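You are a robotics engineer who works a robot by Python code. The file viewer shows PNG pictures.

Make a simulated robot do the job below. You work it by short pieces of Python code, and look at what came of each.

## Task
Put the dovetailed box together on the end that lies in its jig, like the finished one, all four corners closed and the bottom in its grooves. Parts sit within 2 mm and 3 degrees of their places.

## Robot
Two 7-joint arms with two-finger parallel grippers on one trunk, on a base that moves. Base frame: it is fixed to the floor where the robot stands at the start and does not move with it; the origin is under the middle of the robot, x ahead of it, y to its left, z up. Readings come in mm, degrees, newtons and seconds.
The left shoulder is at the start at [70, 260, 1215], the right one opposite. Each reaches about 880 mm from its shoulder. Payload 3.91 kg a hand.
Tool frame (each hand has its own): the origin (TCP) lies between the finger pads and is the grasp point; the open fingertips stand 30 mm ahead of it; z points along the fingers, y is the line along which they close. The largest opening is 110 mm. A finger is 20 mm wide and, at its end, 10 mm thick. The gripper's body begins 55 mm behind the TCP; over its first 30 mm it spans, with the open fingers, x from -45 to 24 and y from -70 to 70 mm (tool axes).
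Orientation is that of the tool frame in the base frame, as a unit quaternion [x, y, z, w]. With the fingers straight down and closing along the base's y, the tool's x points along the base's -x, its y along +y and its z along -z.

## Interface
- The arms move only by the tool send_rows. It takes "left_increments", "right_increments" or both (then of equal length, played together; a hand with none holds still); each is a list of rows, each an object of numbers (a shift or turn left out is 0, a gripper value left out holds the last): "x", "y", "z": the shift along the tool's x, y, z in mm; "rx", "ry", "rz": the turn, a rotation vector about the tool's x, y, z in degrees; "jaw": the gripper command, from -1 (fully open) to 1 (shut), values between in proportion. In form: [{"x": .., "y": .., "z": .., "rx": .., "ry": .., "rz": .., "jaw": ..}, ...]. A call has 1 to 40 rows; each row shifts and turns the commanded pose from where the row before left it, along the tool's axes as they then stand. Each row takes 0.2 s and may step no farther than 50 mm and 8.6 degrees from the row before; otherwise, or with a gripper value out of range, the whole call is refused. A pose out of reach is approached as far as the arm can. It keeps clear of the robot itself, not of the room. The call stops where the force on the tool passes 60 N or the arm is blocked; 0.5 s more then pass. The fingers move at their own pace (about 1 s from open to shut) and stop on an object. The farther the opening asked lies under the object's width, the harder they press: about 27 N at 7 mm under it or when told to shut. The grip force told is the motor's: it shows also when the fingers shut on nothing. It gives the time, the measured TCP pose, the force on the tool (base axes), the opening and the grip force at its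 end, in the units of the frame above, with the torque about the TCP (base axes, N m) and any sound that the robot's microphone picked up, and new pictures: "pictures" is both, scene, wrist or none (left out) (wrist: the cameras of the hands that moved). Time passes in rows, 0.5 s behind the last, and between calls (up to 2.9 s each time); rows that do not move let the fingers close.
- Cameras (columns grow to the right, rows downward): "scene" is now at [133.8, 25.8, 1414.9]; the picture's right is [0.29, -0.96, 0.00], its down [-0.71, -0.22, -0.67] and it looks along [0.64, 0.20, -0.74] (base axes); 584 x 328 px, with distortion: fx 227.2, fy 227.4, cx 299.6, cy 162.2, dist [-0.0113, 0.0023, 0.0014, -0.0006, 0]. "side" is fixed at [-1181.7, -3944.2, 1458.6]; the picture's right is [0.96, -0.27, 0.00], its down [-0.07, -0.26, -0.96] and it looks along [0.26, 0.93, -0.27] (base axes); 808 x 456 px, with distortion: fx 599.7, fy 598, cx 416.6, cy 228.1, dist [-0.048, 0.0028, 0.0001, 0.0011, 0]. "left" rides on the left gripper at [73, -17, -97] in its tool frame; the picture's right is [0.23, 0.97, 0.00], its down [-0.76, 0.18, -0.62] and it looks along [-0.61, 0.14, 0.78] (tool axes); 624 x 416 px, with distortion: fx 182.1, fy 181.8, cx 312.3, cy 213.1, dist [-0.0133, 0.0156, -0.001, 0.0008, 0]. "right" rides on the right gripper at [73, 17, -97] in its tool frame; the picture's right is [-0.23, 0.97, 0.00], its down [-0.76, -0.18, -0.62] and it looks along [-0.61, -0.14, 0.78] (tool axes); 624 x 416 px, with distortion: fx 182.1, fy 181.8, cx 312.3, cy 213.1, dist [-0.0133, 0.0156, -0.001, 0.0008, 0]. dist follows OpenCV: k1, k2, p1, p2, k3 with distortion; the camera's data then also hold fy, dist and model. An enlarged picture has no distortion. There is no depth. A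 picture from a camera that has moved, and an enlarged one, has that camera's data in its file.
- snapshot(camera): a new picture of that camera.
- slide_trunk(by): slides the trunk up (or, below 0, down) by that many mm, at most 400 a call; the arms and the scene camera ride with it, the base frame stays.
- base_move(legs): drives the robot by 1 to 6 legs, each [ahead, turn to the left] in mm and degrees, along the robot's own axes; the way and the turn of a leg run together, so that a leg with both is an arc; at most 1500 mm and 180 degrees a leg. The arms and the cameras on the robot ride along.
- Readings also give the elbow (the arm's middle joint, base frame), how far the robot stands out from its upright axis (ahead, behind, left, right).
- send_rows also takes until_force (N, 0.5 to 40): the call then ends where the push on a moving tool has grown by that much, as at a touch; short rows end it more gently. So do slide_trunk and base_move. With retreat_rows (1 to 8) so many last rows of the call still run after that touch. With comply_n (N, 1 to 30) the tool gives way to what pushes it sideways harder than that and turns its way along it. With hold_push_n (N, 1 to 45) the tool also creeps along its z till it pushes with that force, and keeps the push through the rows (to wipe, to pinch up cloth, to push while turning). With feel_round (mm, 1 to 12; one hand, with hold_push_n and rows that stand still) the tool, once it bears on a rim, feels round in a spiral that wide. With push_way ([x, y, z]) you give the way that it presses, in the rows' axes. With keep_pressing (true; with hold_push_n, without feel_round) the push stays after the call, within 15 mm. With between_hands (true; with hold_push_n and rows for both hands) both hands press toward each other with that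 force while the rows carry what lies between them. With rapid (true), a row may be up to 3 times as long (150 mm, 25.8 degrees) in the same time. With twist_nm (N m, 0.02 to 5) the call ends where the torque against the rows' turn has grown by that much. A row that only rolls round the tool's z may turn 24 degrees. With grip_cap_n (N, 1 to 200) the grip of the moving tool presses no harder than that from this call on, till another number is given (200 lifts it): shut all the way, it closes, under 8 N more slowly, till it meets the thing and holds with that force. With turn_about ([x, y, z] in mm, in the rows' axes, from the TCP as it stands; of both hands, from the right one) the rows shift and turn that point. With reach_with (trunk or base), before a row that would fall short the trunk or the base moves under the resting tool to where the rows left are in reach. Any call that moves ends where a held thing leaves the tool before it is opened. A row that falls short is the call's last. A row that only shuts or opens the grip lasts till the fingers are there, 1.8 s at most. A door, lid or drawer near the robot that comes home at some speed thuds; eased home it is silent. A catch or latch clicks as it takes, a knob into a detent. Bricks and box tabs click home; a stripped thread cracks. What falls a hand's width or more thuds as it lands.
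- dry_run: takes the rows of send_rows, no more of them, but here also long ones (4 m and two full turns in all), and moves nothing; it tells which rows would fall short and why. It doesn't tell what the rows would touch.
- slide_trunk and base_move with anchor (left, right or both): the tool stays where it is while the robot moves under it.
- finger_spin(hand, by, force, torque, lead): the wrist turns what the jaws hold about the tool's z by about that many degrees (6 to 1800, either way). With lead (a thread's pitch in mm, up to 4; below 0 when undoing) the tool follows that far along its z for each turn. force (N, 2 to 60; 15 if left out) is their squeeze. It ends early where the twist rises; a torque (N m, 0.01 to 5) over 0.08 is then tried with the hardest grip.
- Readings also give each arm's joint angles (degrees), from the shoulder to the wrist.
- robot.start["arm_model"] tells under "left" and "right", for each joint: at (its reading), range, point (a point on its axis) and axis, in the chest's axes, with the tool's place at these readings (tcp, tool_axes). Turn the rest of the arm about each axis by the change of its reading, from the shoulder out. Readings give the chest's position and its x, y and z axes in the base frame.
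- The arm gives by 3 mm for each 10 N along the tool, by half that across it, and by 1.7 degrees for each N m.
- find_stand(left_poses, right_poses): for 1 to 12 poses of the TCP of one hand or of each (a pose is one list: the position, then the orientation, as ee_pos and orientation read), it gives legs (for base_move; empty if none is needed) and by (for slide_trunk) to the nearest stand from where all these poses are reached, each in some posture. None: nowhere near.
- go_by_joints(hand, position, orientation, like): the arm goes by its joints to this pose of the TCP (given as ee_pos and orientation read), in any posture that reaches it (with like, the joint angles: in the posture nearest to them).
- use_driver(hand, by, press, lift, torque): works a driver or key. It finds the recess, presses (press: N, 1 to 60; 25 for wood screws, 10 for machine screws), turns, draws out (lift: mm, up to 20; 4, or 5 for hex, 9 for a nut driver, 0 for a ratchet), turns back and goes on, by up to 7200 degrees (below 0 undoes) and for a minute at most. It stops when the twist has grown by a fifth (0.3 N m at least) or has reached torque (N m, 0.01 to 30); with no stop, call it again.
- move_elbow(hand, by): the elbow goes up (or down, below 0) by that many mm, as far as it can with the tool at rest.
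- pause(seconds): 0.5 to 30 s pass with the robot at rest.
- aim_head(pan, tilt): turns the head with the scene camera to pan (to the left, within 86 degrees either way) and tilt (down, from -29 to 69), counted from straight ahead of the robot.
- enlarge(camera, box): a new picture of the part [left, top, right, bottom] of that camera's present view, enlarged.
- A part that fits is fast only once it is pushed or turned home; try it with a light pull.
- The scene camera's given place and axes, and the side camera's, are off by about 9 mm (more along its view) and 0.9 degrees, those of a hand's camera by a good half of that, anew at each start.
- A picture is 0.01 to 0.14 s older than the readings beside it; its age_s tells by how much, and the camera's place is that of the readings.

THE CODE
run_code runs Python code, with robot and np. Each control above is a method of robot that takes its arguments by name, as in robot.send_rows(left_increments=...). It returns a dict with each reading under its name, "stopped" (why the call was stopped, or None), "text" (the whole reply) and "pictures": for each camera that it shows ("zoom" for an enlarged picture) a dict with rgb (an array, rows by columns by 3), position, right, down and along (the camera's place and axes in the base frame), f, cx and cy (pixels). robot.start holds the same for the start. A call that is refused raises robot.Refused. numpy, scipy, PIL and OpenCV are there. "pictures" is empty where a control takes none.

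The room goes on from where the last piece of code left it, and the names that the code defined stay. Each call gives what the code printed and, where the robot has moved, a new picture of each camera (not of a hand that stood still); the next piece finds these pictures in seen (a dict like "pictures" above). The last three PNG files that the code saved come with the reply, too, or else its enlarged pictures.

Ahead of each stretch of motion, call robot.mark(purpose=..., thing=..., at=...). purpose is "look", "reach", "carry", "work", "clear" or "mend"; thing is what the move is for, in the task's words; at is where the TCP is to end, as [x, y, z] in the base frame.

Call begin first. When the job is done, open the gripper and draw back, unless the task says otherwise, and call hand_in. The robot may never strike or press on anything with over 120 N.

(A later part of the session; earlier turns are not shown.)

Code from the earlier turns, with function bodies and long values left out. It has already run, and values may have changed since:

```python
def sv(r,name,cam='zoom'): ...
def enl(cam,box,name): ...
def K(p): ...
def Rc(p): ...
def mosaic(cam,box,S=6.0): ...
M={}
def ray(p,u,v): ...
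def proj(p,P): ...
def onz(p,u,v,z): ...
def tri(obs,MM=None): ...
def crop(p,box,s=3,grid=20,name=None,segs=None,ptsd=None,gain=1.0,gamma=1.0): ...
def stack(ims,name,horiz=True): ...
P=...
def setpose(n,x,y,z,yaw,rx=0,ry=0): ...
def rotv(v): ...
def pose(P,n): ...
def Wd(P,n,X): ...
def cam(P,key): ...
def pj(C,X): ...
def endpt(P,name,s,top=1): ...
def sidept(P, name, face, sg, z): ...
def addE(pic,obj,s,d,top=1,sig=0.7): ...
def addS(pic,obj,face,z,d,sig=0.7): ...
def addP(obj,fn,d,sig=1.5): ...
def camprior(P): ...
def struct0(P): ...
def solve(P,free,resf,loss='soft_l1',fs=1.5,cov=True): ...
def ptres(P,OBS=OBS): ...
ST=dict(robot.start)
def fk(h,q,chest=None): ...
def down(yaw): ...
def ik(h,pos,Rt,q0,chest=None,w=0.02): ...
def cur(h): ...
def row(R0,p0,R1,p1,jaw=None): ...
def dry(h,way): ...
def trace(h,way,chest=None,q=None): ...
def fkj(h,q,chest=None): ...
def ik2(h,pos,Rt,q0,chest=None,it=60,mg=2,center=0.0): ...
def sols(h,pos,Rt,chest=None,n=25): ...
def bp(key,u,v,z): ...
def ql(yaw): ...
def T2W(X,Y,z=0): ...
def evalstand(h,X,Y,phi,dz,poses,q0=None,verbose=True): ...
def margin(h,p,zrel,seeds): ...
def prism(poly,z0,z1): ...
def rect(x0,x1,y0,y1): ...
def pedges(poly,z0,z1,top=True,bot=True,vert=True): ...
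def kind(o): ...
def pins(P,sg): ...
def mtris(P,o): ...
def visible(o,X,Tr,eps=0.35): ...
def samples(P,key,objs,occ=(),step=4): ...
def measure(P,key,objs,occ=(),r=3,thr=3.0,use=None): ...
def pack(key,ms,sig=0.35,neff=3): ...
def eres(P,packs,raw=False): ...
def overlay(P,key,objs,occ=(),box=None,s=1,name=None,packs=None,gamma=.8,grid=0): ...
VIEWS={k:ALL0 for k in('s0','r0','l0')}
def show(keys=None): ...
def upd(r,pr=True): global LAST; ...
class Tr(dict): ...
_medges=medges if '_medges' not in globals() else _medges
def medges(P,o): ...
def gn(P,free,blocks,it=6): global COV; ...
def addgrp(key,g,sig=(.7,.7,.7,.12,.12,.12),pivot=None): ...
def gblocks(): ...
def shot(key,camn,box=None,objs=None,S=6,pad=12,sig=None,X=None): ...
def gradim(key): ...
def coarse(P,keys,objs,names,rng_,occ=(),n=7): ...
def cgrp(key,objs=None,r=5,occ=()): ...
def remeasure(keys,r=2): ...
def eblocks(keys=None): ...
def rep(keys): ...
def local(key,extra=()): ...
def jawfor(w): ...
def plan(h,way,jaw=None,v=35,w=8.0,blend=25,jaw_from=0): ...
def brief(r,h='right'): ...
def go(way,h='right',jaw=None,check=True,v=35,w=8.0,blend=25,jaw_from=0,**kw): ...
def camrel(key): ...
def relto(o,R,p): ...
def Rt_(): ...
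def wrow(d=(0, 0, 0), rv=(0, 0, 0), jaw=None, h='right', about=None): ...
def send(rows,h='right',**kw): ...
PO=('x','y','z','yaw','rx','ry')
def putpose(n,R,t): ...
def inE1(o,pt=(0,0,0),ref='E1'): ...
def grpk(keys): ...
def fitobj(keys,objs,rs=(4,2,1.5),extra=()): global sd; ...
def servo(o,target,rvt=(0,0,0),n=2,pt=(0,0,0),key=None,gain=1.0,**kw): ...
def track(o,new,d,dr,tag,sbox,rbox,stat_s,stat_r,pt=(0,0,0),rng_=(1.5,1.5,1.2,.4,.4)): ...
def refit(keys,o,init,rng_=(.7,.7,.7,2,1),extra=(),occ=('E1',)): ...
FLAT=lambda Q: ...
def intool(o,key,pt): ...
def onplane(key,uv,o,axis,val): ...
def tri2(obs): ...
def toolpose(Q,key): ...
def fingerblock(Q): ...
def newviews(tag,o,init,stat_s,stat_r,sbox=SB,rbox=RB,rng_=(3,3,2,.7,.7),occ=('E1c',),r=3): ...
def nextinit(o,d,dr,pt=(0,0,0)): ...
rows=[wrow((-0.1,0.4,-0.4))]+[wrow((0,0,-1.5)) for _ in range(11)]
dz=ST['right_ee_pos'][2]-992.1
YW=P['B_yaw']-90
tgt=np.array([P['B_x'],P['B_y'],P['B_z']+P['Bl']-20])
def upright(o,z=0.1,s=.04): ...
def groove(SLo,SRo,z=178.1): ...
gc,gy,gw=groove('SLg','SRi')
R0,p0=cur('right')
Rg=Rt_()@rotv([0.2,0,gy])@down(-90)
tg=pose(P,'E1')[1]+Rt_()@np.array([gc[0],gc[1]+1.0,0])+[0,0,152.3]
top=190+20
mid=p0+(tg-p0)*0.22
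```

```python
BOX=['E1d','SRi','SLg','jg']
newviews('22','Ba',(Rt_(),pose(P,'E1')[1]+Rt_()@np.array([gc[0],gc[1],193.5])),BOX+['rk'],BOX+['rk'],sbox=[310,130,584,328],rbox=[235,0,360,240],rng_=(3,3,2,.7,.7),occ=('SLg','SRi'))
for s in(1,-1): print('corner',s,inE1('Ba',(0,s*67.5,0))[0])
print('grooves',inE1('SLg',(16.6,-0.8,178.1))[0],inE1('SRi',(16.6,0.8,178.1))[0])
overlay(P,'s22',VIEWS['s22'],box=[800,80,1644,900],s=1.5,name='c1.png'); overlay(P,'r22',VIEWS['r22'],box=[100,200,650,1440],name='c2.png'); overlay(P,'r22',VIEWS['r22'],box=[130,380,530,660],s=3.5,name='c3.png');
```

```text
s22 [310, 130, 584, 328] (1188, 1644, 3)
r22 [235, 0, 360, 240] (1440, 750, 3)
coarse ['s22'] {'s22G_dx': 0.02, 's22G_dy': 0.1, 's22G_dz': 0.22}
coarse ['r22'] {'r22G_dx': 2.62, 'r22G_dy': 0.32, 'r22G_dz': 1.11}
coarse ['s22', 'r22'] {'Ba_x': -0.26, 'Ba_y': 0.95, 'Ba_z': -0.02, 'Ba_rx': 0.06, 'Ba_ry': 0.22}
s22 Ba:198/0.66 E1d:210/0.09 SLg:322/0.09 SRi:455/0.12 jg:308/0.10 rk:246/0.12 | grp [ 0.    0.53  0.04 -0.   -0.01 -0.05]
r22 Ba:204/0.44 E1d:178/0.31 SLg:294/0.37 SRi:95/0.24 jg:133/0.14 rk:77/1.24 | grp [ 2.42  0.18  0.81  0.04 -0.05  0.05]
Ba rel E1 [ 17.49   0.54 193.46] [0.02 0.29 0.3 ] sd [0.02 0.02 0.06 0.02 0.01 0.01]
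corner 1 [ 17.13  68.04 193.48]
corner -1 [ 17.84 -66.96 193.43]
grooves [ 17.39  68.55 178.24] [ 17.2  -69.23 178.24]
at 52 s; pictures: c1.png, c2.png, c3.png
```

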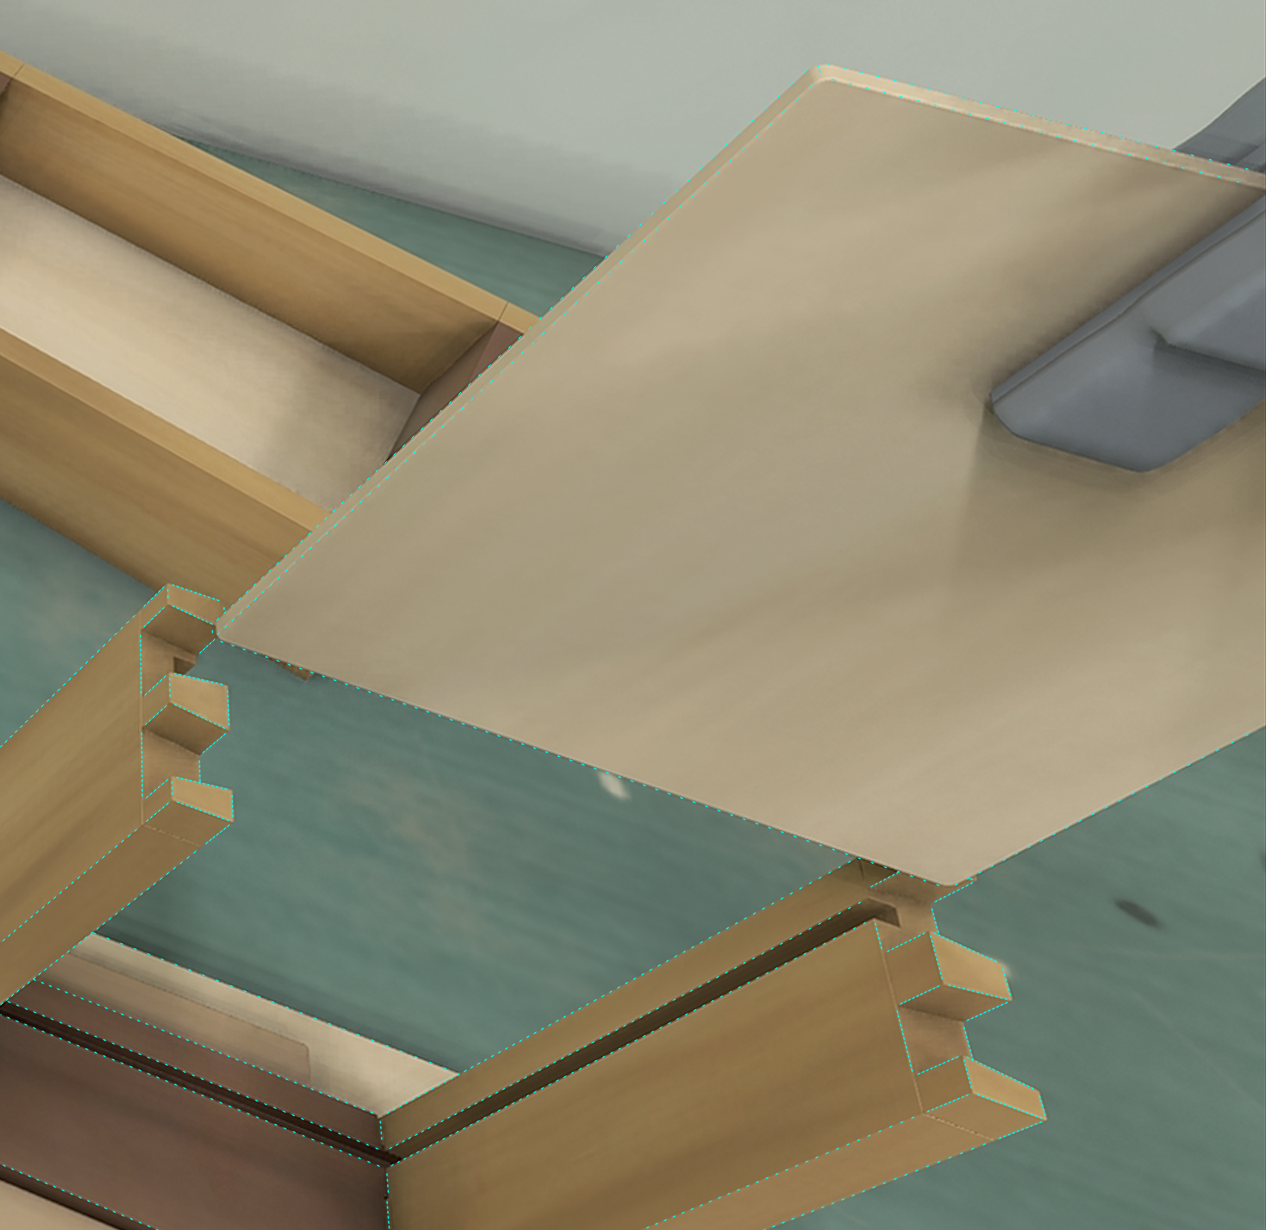

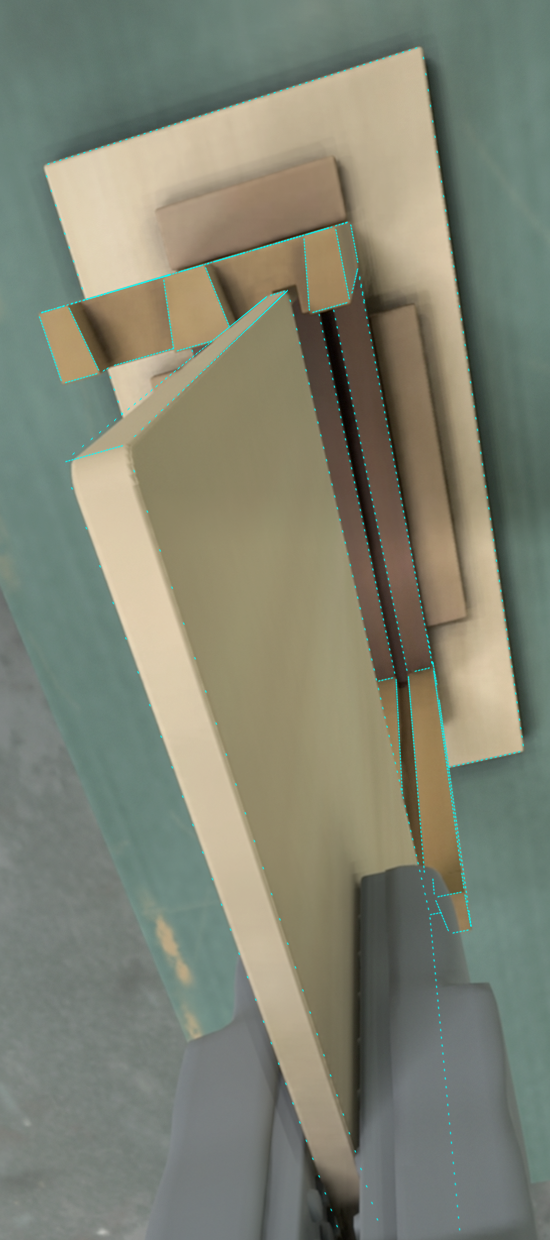

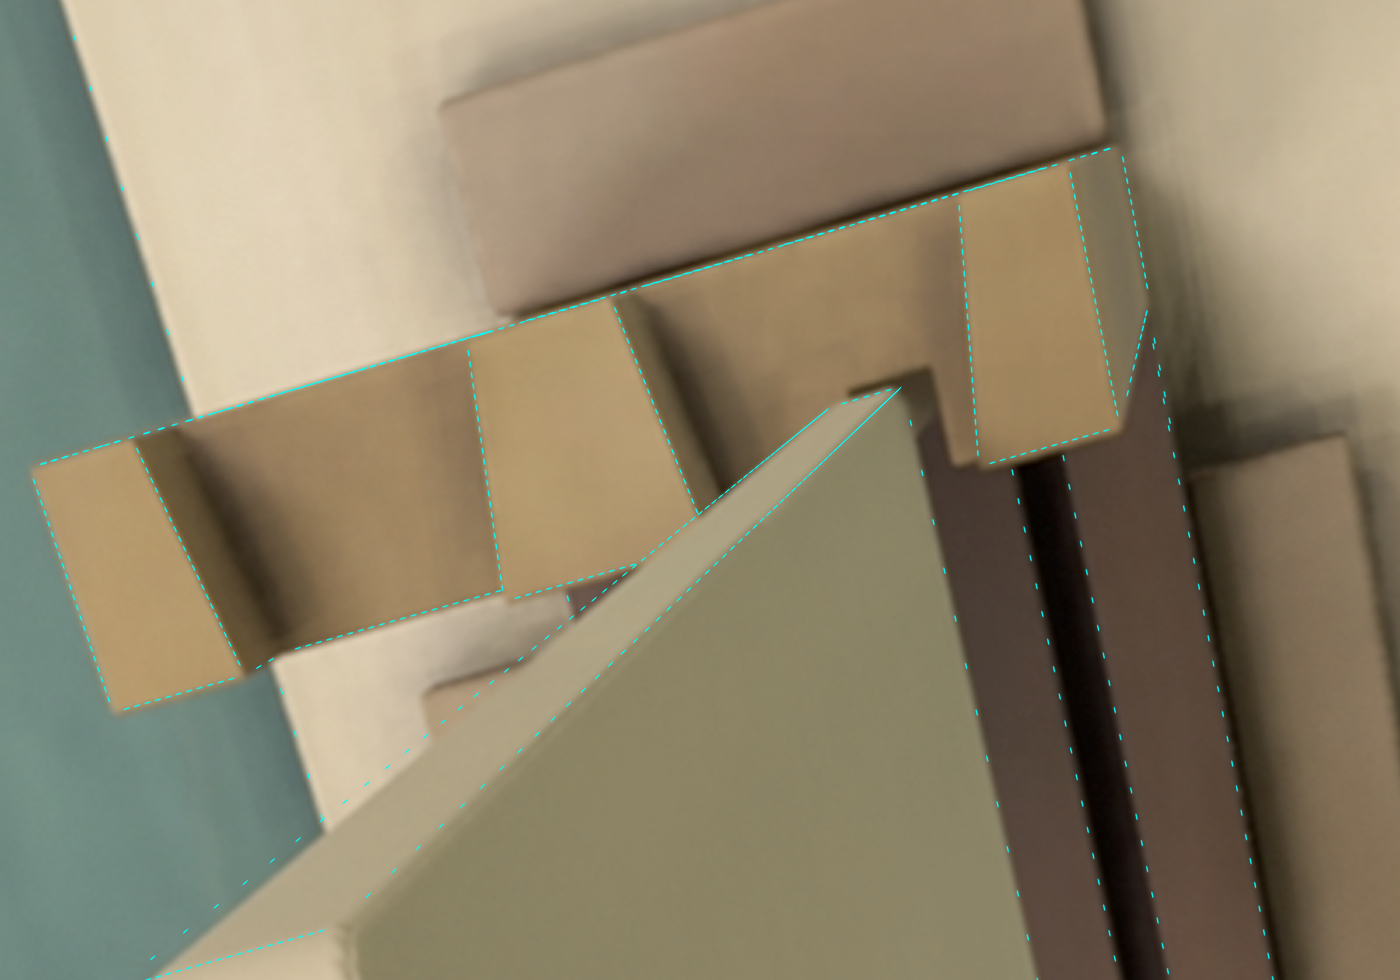

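```python
P['Brho']=0.6
_E=_medges(P,'B'); _mid=_E.mean(1)-np.array([0,0,P['Bl']/2]); _dir=np.abs(_E[:,1]-_E[:,0])>1e-6
BN=np.array([[np.eye(3)[a]*np.sign(m[a]) for a in range(3) if not d[a]] for m,d in zip(_mid,_dir)])
def wedges(P,o,C):
    E=medges(P,o)
    if kind(o)=='B':
        R,t=pose(P,o); c=R.T@(C[1]-t); v=c-E.mean(1); a=(v*BN[:,0]).sum(1); b=(v*BN[:,1]).sum(1); n=np.hypot(a,b); a,b=a/n,b/n
        u1=np.where((a>0)&(b>0),.7071,np.abs(b)); u2=np.where((a>0)&(b>0),.7071,np.abs(a))
        E=E+(P['Brho']*((u1-1)[:,None]*BN[:,0]+(u2-1)[:,None]*BN[:,1]))[:,None]
    return Wd(P,o,E)
def eres(P,packs,raw=False):
    r=[]
    for key,o,idx,uv,w,wn in packs:
        C=cam(P,key); E=wedges(P,o,C)[idx]; A=pj(C,E[:,0]);B=pj(C,E[:,1]); t=B-A; t/=np.linalg.norm(t,axis=1)[:,None]
        d=(uv-A)[:,1]*t[:,0]-(uv-A)[:,0]*t[:,1]
        if raw: r.append(d)
        else:
            e=d*w; r.append(wn*np.sign(e)*np.sqrt(4*np.log1p(e*e/4)))
    return r if raw else np.concatenate(r)
_samples=samples if '_samples' not in globals() else _samples
def samples(P,key,objs,occ=(),step=4):
    S=_samples(P,key,objs,occ,step); C=cam(P,key); out=[]; sh={}
    for s in S:
        if kind(s[0])=='B':
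            if s[0] not in sh: sh[s[0]]=(wedges(P,s[0],C)-Wd(P,s[0],medges(P,s[0]))).mean(1)
            X=s[2]+sh[s[0]][s[1]]; s=(s[0],s[1],X,pj(C,X)[0],s[4])
        out.append(s)
    return out
KB=['s0','r0','l0','s1','r1','s2','r2','r3','r13','r21','s21','s22','r22']
for rr in(3,2):
    remeasure(KB,rr)
    c,sd=gn(P,grpk(KB)+['Brho','Bw','Bl','Bt']+[o+'_'+k for o in('B','Ba','SLg','SRi','E1d') for k in PO],eblocks(KB)+gblocks()+[struct0,upright('E1d',0),upright('SRi'),upright('SLg')],it=4)
show(['Brho','Bw','Bl','Bt']); rep(['r2','r13','r21','s22','r22'])
def brep(o):
    print(o,*inE1(o))
    for s in(1,-1): print(' corner',s,inE1(o,(0,s*P['Bw']/2,0))[0])
brep('Ba'); print('grooves',inE1('SLg',(16.6,-0.8,178.1))[0],inE1('SRi',(16.6,0.8,178.1))[0],inE1('E1d',(16.6,0,0))[0])
overlay(P,'r22',VIEWS['r22'],box=[130,380,530,660],s=3,name='c3.png');
```

```text
Brho=0.06(0.09) Bw=134.93(0.04) Bl=174.93(0.07) Bt=3.90(0.05)
r2 B:145/0.13 E1:272/0.30 SL:450/0.18 SR:378/0.21 jg:184/0.15 rk:99/0.13 | grp [-0.08  0.05 -0.67  0.11 -0.03 -0.04]
r13 B:147/0.59 E2:258/0.20 SL:394/0.20 rk:55/0.05 | grp [-1.32  0.79  0.02  0.    0.05  0.07]
r21 B:175/0.38 rk:162/0.17 | grp [-0.08  1.32 -1.03  0.01  0.05  0.08]
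s22 Ba:203/0.23 E1d:211/0.09 SLg:325/0.10 SRi:458/0.12 jg:308/0.09 rk:246/0.10 | grp [-0.07  0.32  0.07  0.02 -0.02 -0.04]
r22 Ba:216/0.28 E1d:178/0.30 SLg:296/0.22 SRi:96/0.18 jg:135/0.23 rk:78/0.58 | grp [ 2.02  0.04  0.92  0.08 -0.11  0.06]
Ba [ 17.29   0.62 194.  ] [0.04 0.21 0.3 ]
 corner 1 [ 16.94  68.08 194.05]
 corner -1 [ 17.64 -66.85 193.95]
grooves [ 17.17  68.62 178.5 ] [ 17.1  -69.22 178.33] [17.14 -0.69  0.03]
at 52 s; pictures: c3.png
```

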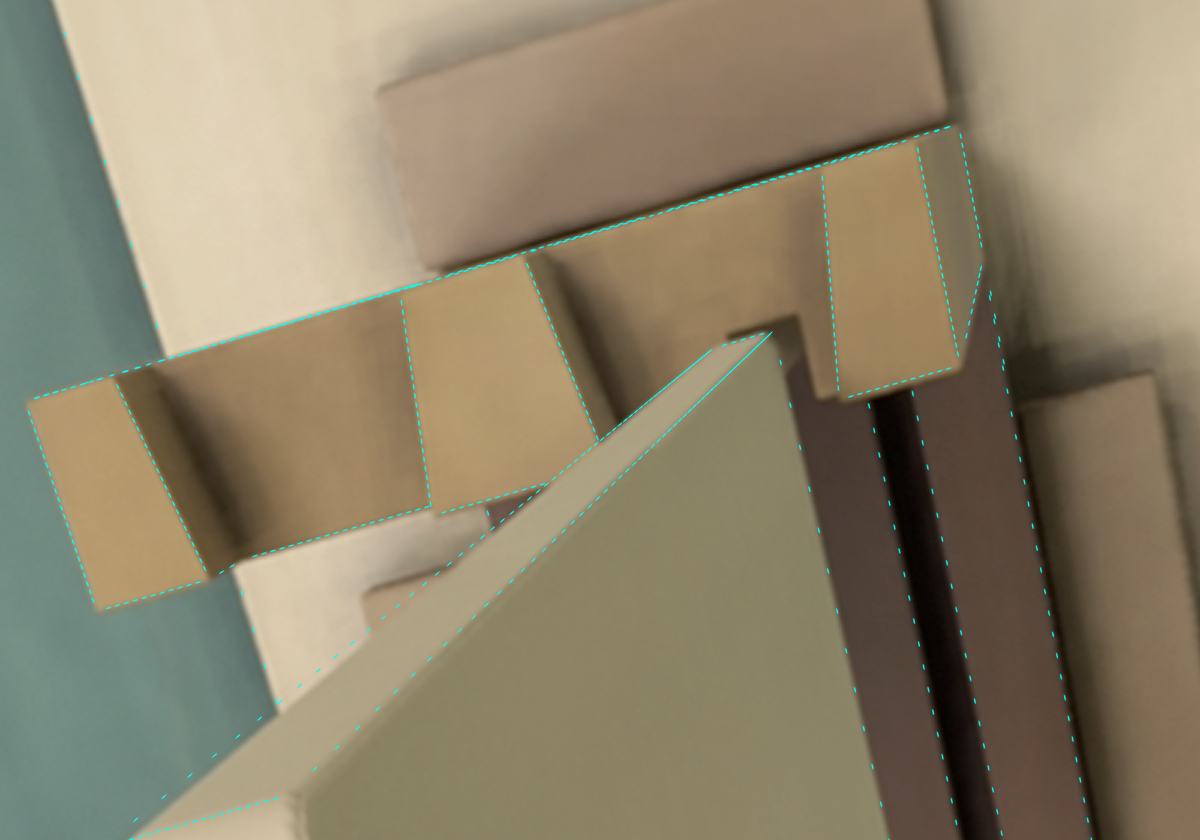

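```python
r,d,dr=servo('Ba',(17.13,-0.3,182.0),rvt=(0,0.1,-0.03),key='r22',n=3)
r=upd(robot.pause(seconds=0.6),False)
newviews('23','Bb',nextinit('Ba',d,dr),BOX+['rk'],BOX+['rk'],sbox=[310,130,584,328],rbox=[235,0,360,240],rng_=(1.5,1.5,1.5,.4,.4),occ=('SLg','SRi'))
brep('Bb')
stack([overlay(P,'s23',VIEWS['s23'],box=[870,450,1000,600],s=4),overlay(P,'s23',VIEWS['s23'],box=[1330,600,1480,750],s=4),overlay(P,'r23',VIEWS['r23'],box=[330,400,500,560],s=3.7)],'c1.png')
```

```text
cmd d [ -0.16  -0.92 -12.  ] rv [-0.04 -0.11 -0.33]
t 52.8 stopped: None | pos [ 601.7  -13.6 1147.3] yaw -68.08 z-axis [-0.0044, 0.0006, -1.0] F [0.0, -0.2, -1.3] Tq [-0.01, -0.02, 0.02] w 3.5 grip 27.7 q [140.3, 36.8, -126.9, 114.7, -71.0, 33.9, -101.5] chest [52.1, 13.5, 1213.8]
   > right joints allow a turn about the tool's z of: [270.0, -70.0]
s23 [310, 130, 584, 328] (1188, 1644, 3)
r23 [235, 0, 360, 240] (1440, 750, 3)
coarse ['s23'] {'s23G_dx': -0.1, 's23G_dy': -0.04, 's23G_dz': 0.27}
coarse ['r23'] {'r23G_dx': 0.87, 'r23G_dy': 2.64, 'r23G_dz': 0.38}
coarse ['s23', 'r23'] {'Bb_x': 0.22, 'Bb_y': -0.32, 'Bb_z': 0.01, 'Bb_rx': 0.02, 'Bb_ry': 0.17}
s23 Bb:217/0.30 E1d:211/0.09 SLg:323/0.11 SRi:442/0.10 jg:311/0.10 rk:246/0.11 | grp [-0.12  0.21  0.08  0.01 -0.01 -0.04]
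r23 Bb:208/0.23 E1d:171/0.29 SLg:245/0.18 SRi:95/0.17 jg:129/0.28 rk:66/0.30 | grp [ 0.21  1.98 -0.34  0.19 -0.16 -0.03]
Bb rel E1 [ 17.2   -0.63 181.98] [ 0.01  0.25 -0.17] sd [0.02 0.02 0.04 0.02 0.01 0.01]
Bb [ 17.2   -0.63 181.98] [ 0.01  0.25 -0.17]
 corner 1 [ 17.39  66.84 181.99]
 corner -1 [ 17.   -68.1  181.96]
at 53 s; pictures: scene, right, side, c1.png
```

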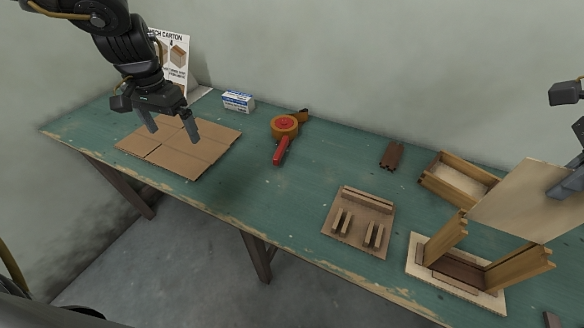

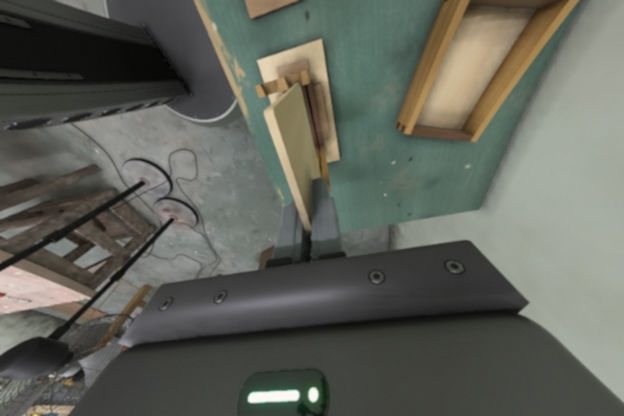

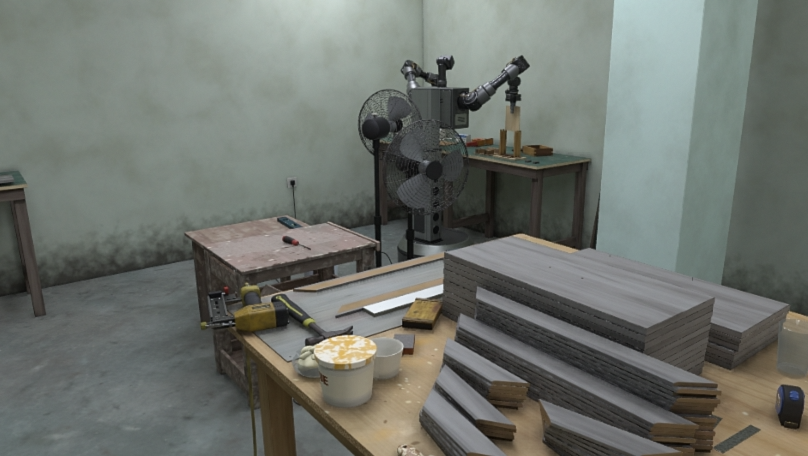

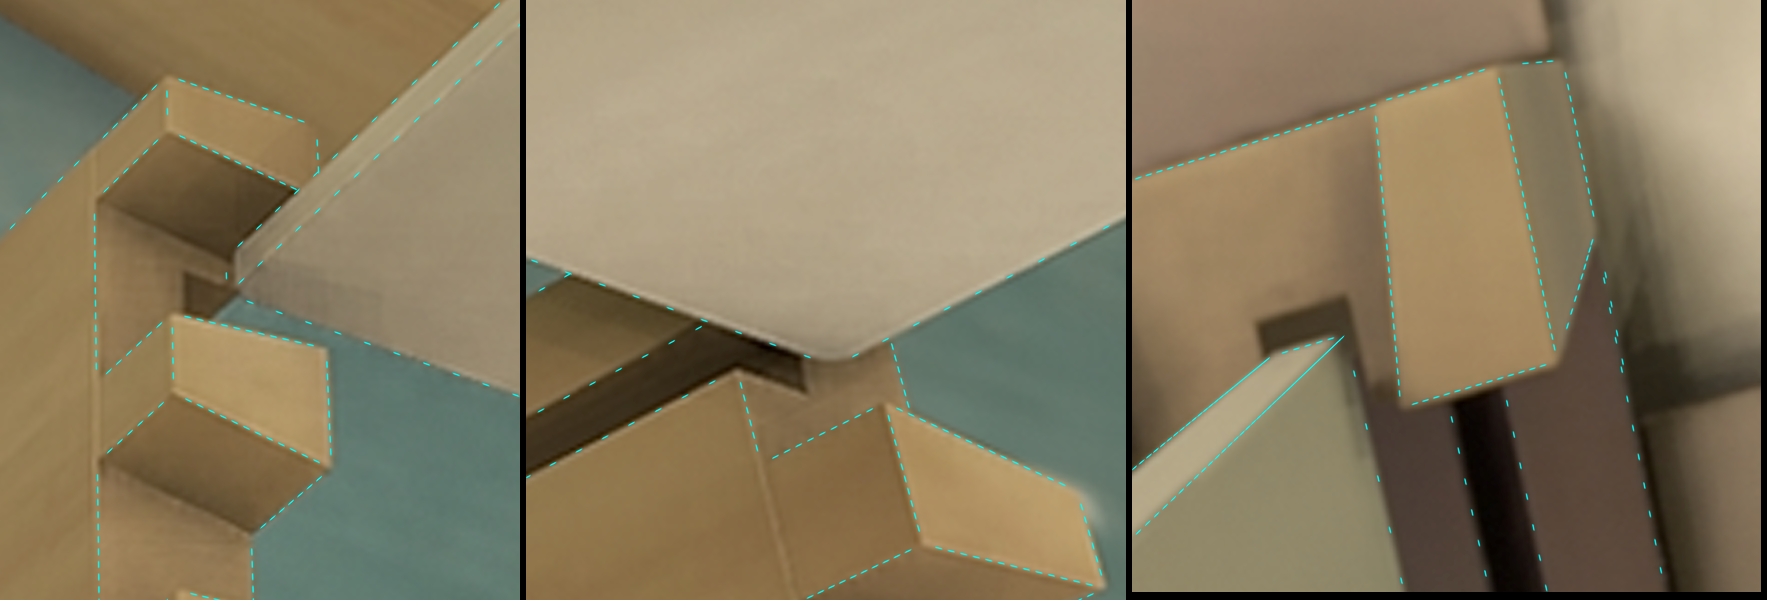

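```python
robot.mark(purpose='work',thing='slide the bottom down its grooves',at=[601.7,-13.6,972.0])
z0=ST['right_ee_pos'][2]
rows=[wrow((-0.08,0.15,-1.5))]+[wrow((0,0,-1.5)) for _ in range(3)]+[wrow((0,0,-4)) for _ in range(6)]
r=send(rows,until_force=4)
dz=ST['right_ee_pos'][2]-z0
newviews('24','Bc',nextinit('Bb',(0,0,dz),(0,0,0)),BOX+['rk'],BOX+['rk'],sbox=[310,130,584,328],rbox=[225,0,370,240],rng_=(1.5,1.5,1.5,.4,.4),occ=('SLg','SRi'))
brep('Bc')
overlay(P,'s24',VIEWS['s24'],box=[800,200,1644,900],s=1.5,name='c1.png');
```

```text
t 54.8 stopped: stopped in row 4 (right hand): the force on the tool changed by as much as was asked; the commanded pose now lies on the row's line, as far along as the tool got | pos [ 602.3  -12.9 1143.8] yaw -68.08 z-axis [-0.0044, 0.0006, -1.0] F [0.4, -0.8, 1.0] Tq [0.01, -0.01, -0.01] w 3.5 grip 27.0 q [139.9, 37.0, -126.9, 115.1, -70.8, 33.4, -101.3] chest [51.9, 13.6, 1213.8]
   > right joints allow a turn about the tool's z of: [270.0, -70.0]
   > stopped in row 4 (right hand): the force on the tool changed by as much as was asked; the commanded pose now lies on the row's line, as far along as the tool got
s24 [310, 130, 584, 328] (1188, 1644, 3)
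r24 [225, 0, 370, 240] (1440, 870, 3)
coarse ['s24'] {'s24G_dx': -0.1, 's24G_dy': -0.08, 's24G_dz': 0.39}
coarse ['r24'] {'r24G_dx': -0.01, 'r24G_dy': 0.82, 'r24G_dz': 0.29}
coarse ['s24', 'r24'] {'Bc_x': -0.43, 'Bc_y': -0.52, 'Bc_z': 0.07, 'Bc_rx': 0.08, 'Bc_ry': 0.04}
s24 Bc:216/0.25 E1d:211/0.10 SLg:327/0.13 SRi:439/0.11 jg:310/0.08 rk:246/0.12 | grp [-0.18 -0.3   0.15  0.07 -0.02 -0.02]
r24 Bc:208/0.22 E1d:171/0.23 SLg:251/0.18 SRi:101/0.17 jg:129/0.35 rk:64/0.29 | grp [-0.24  0.4  -0.25  0.13 -0.05  0.05]
Bc rel E1 [ 16.62  -0.94 178.43] [ 0.07  0.29 -0.17] sd [0.02 0.02 0.04 0.02 0.01 0.01]
Bc [ 16.62  -0.94 178.43] [ 0.07  0.29 -0.17]
 corner 1 [ 16.82  66.52 178.52]
 corner -1 [ 16.42 -68.41 178.35]
at 55 s; pictures: scene, right, side, c1.png
```

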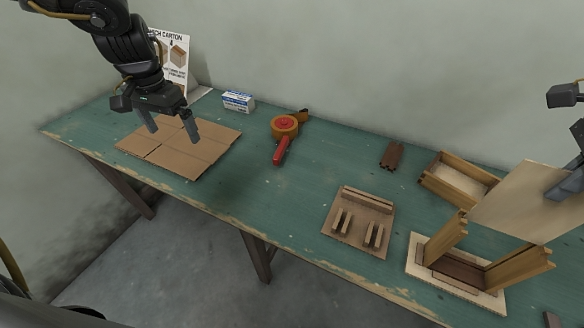

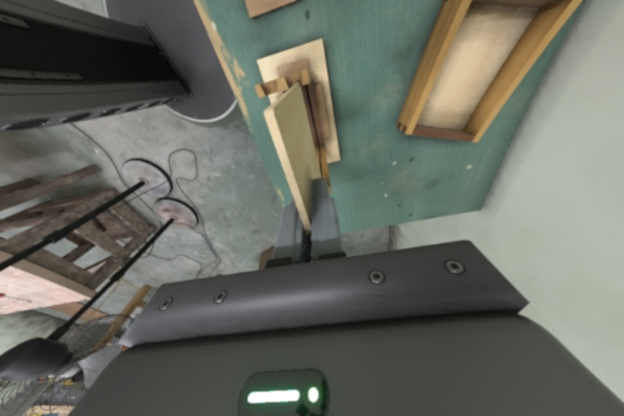

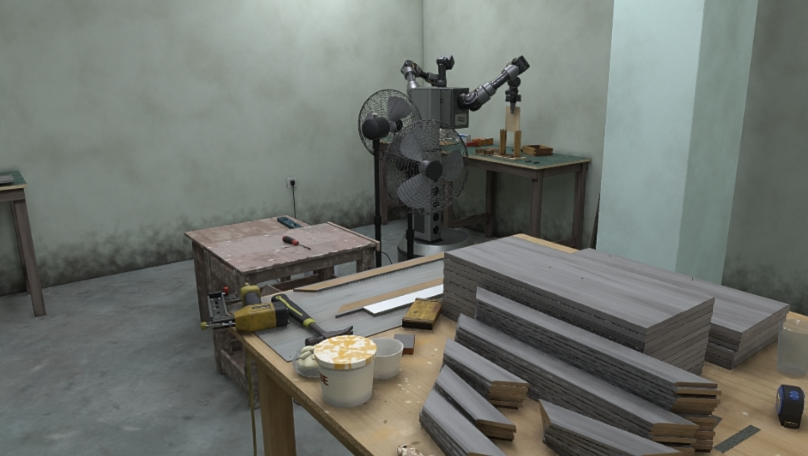

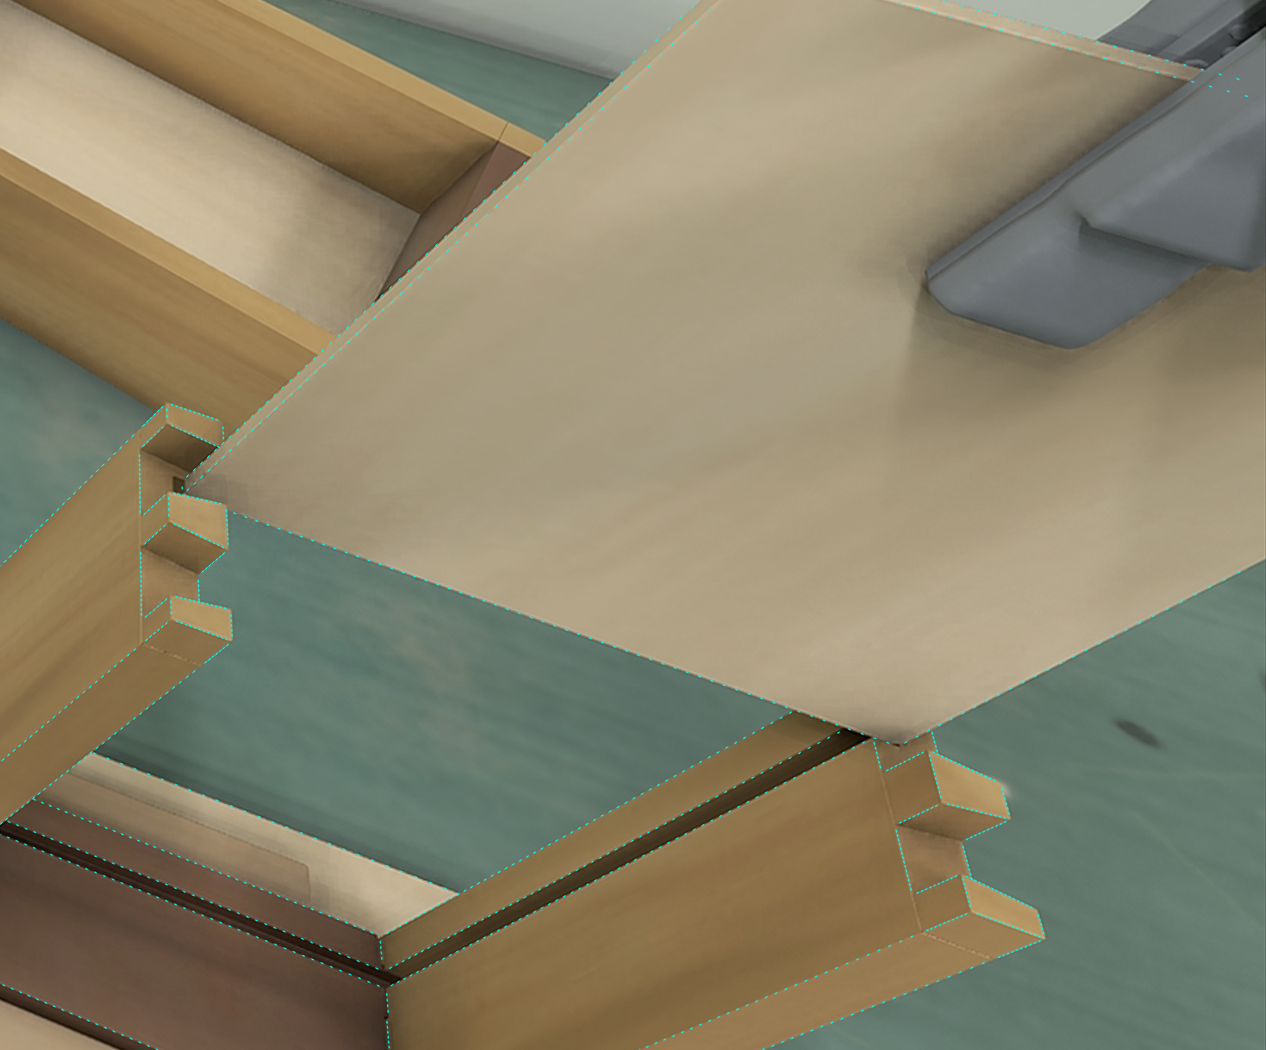

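```python
robot.mark(purpose='mend',thing='bottom caught on the rim of the right groove',at=[602.6,-12.2,1144.5])
d=np.array([0.5,0.55,0.9])
r=send([wrow((0.1,0.1,0.9)),wrow((0.4,0.45,0),(0,0,0.1))])
r=upd(robot.pause(seconds=0.6),False)
newviews('25','Bd',nextinit('Bc',d,(0,0,0)),BOX+['rk'],BOX+['rk'],sbox=[310,130,584,328],rbox=[225,0,370,240],rng_=(1.5,1.5,1.5,.4,.4),occ=('SLg','SRi'))
brep('Bd')
stack([overlay(P,'s25',VIEWS['s25'],box=[870,450,1000,600],s=4),overlay(P,'s25',VIEWS['s25'],box=[1330,600,1480,750],s=4),overlay(P,'r25',VIEWS['r25'],box=[390,400,560,560],s=3.7)],'c1.png')
```

```text
t 55.3 stopped: None | pos [ 601.1  -12.5 1143.4] yaw -68.08 z-axis [-0.0044, 0.0006, -1.0] F [-0.5, -0.6, -0.7] Tq [-0.01, 0.02, 0.0] w 3.5 grip 27.4 q [140.0, 37.0, -126.8, 115.0, -70.9, 33.5, -101.3] chest [52.1, 13.6, 1213.8]
   > right joints allow a turn about the tool's z of: [270.0, -70.0]
s25 [310, 130, 584, 328] (1188, 1644, 3)
r25 [225, 0, 370, 240] (1440, 870, 3)
coarse ['s25'] {'s25G_dx': -0.04, 's25G_dy': -0.02, 's25G_dz': 0.26}
coarse ['r25'] {'r25G_dx': -0.13, 'r25G_dy': 1.2, 'r25G_dz': 0.65}
coarse ['s25', 'r25'] {'Bd_x': -0.07, 'Bd_y': -0.33, 'Bd_z': -0.2, 'Bd_rx': -0.05, 'Bd_ry': -0.04}
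s25 Bd:216/0.28 E1d:211/0.10 SLg:320/0.10 SRi:442/0.11 jg:310/0.10 rk:244/0.11 | grp [-0.07  0.22  0.08  0.02 -0.01 -0.04]
r25 Bd:209/0.21 E1d:170/0.22 SLg:249/0.18 SRi:98/0.18 jg:128/0.38 rk:64/0.30 | grp [-0.4   0.9   0.39  0.09 -0.07  0.01]
Bd rel E1 [ 16.95  -0.67 179.11] [ 0.01  0.26 -0.16] sd [0.02 0.02 0.04 0.02 0.01 0.01]
Bd [ 16.95  -0.67 179.11] [ 0.01  0.26 -0.16]
 corner 1 [ 17.14  66.8  179.12]
 corner -1 [ 16.77 -68.13 179.1 ]
at 56 s; pictures: scene, side, c1.png
```

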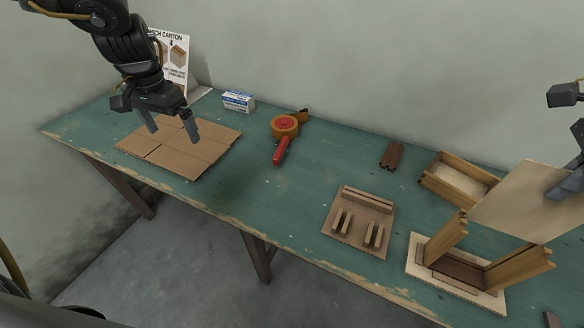

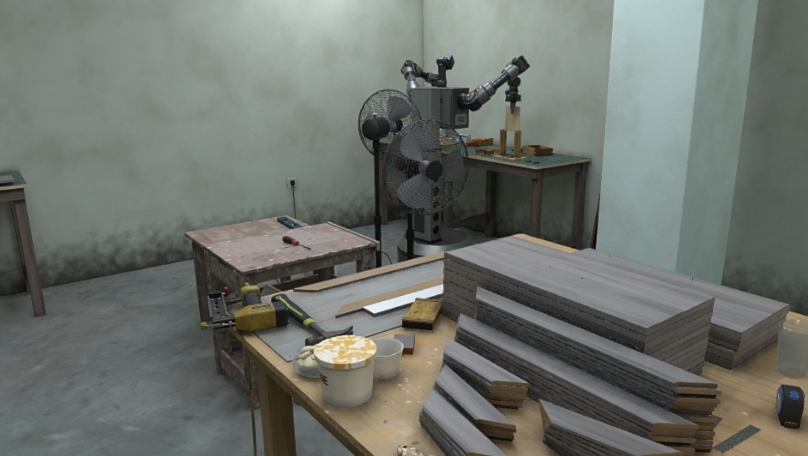

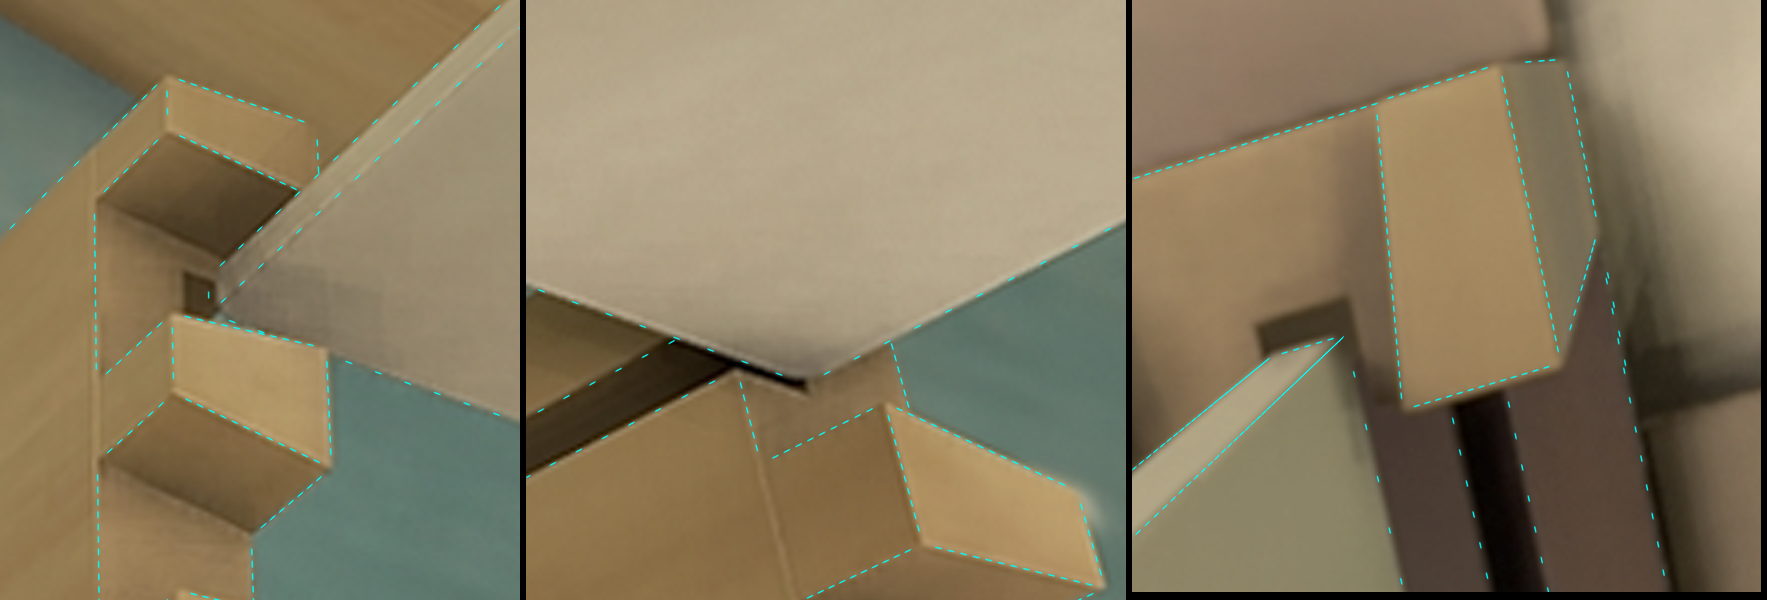

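```python
robot.mark(purpose='work',thing='slide the bottom down its grooves',at=[601.7,-13.0,972.0])
z0=ST['right_ee_pos'][2]
rows=[wrow((0.3,0.25,-0.5),(0,0,0.06)),wrow((0.05,0,-1.0)),wrow((0,0,-1.5)),wrow((0,0,-2))]+[wrow((0,0,-4)) for _ in range(8)]
r=send(rows,until_force=4)
dz=ST['right_ee_pos'][2]-z0
newviews('26','Be',nextinit('Bd',(.3,.2,dz),(0,0,0)),['E1d','jg','rk'],['E1d','jg','rk'],sbox=[310,130,584,328],rbox=[225,0,370,240],rng_=(1.5,1.5,1.5,.4,.4),occ=('SLg','SRi'))
brep('Be')
overlay(P,'s26',VIEWS['s26']+['SLg','SRi'],box=[600,200,1644,1000],s=1.4,name='c1.png');
```

```text
t 58.7 stopped: None | pos [ 601.9  -11.9 1106.1] yaw -68.08 z-axis [-0.0044, 0.0006, -1.0] F [-0.1, 0.2, -0.5] Tq [0.01, 0.02, 0.0] w 3.5 grip 26.3 q [135.6, 37.9, -127.0, 117.2, -68.7, 28.3, -99.1] chest [52.1, 13.5, 1213.8]
   > right joints allow a turn about the tool's z of: [270.0, -70.0]
s26 [310, 130, 584, 328] (1188, 1644, 3)
r26 [225, 0, 370, 240] (1440, 870, 3)
coarse ['s26'] {'s26G_dx': 0.06, 's26G_dy': 0.05, 's26G_dz': 0.19}
coarse ['r26'] {'r26G_dx': 0.31, 'r26G_dy': 0.3, 'r26G_dz': -0.6}
coarse ['s26', 'r26'] {'Be_x': -0.08, 'Be_y': -0.09, 'Be_z': 1.47, 'Be_rx': -0.32, 'Be_ry': -0.16}
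s26 Be:232/0.25 E1d:236/0.12 jg:311/0.09 rk:246/0.11 | grp [-0.32  0.5  -0.32 -0.   -0.05 -0.05]
r26 Be:116/0.13 E1d:181/0.34 jg:125/0.23 rk:43/0.19 | grp [ 0.88 -2.34 -0.67  0.48  0.1   0.01]
Be rel E1 [ 17.49  -0.31 142.51] [-0.13  0.23 -0.15] sd [0.1  0.07 0.12 0.02 0.03 0.03]
Be [ 17.49  -0.31 142.51] [-0.13  0.23 -0.15]
 corner 1 [ 17.66  67.15 142.35]
 corner -1 [ 17.31 -67.78 142.67]
at 59 s; pictures: scene, right, side, c1.png
```

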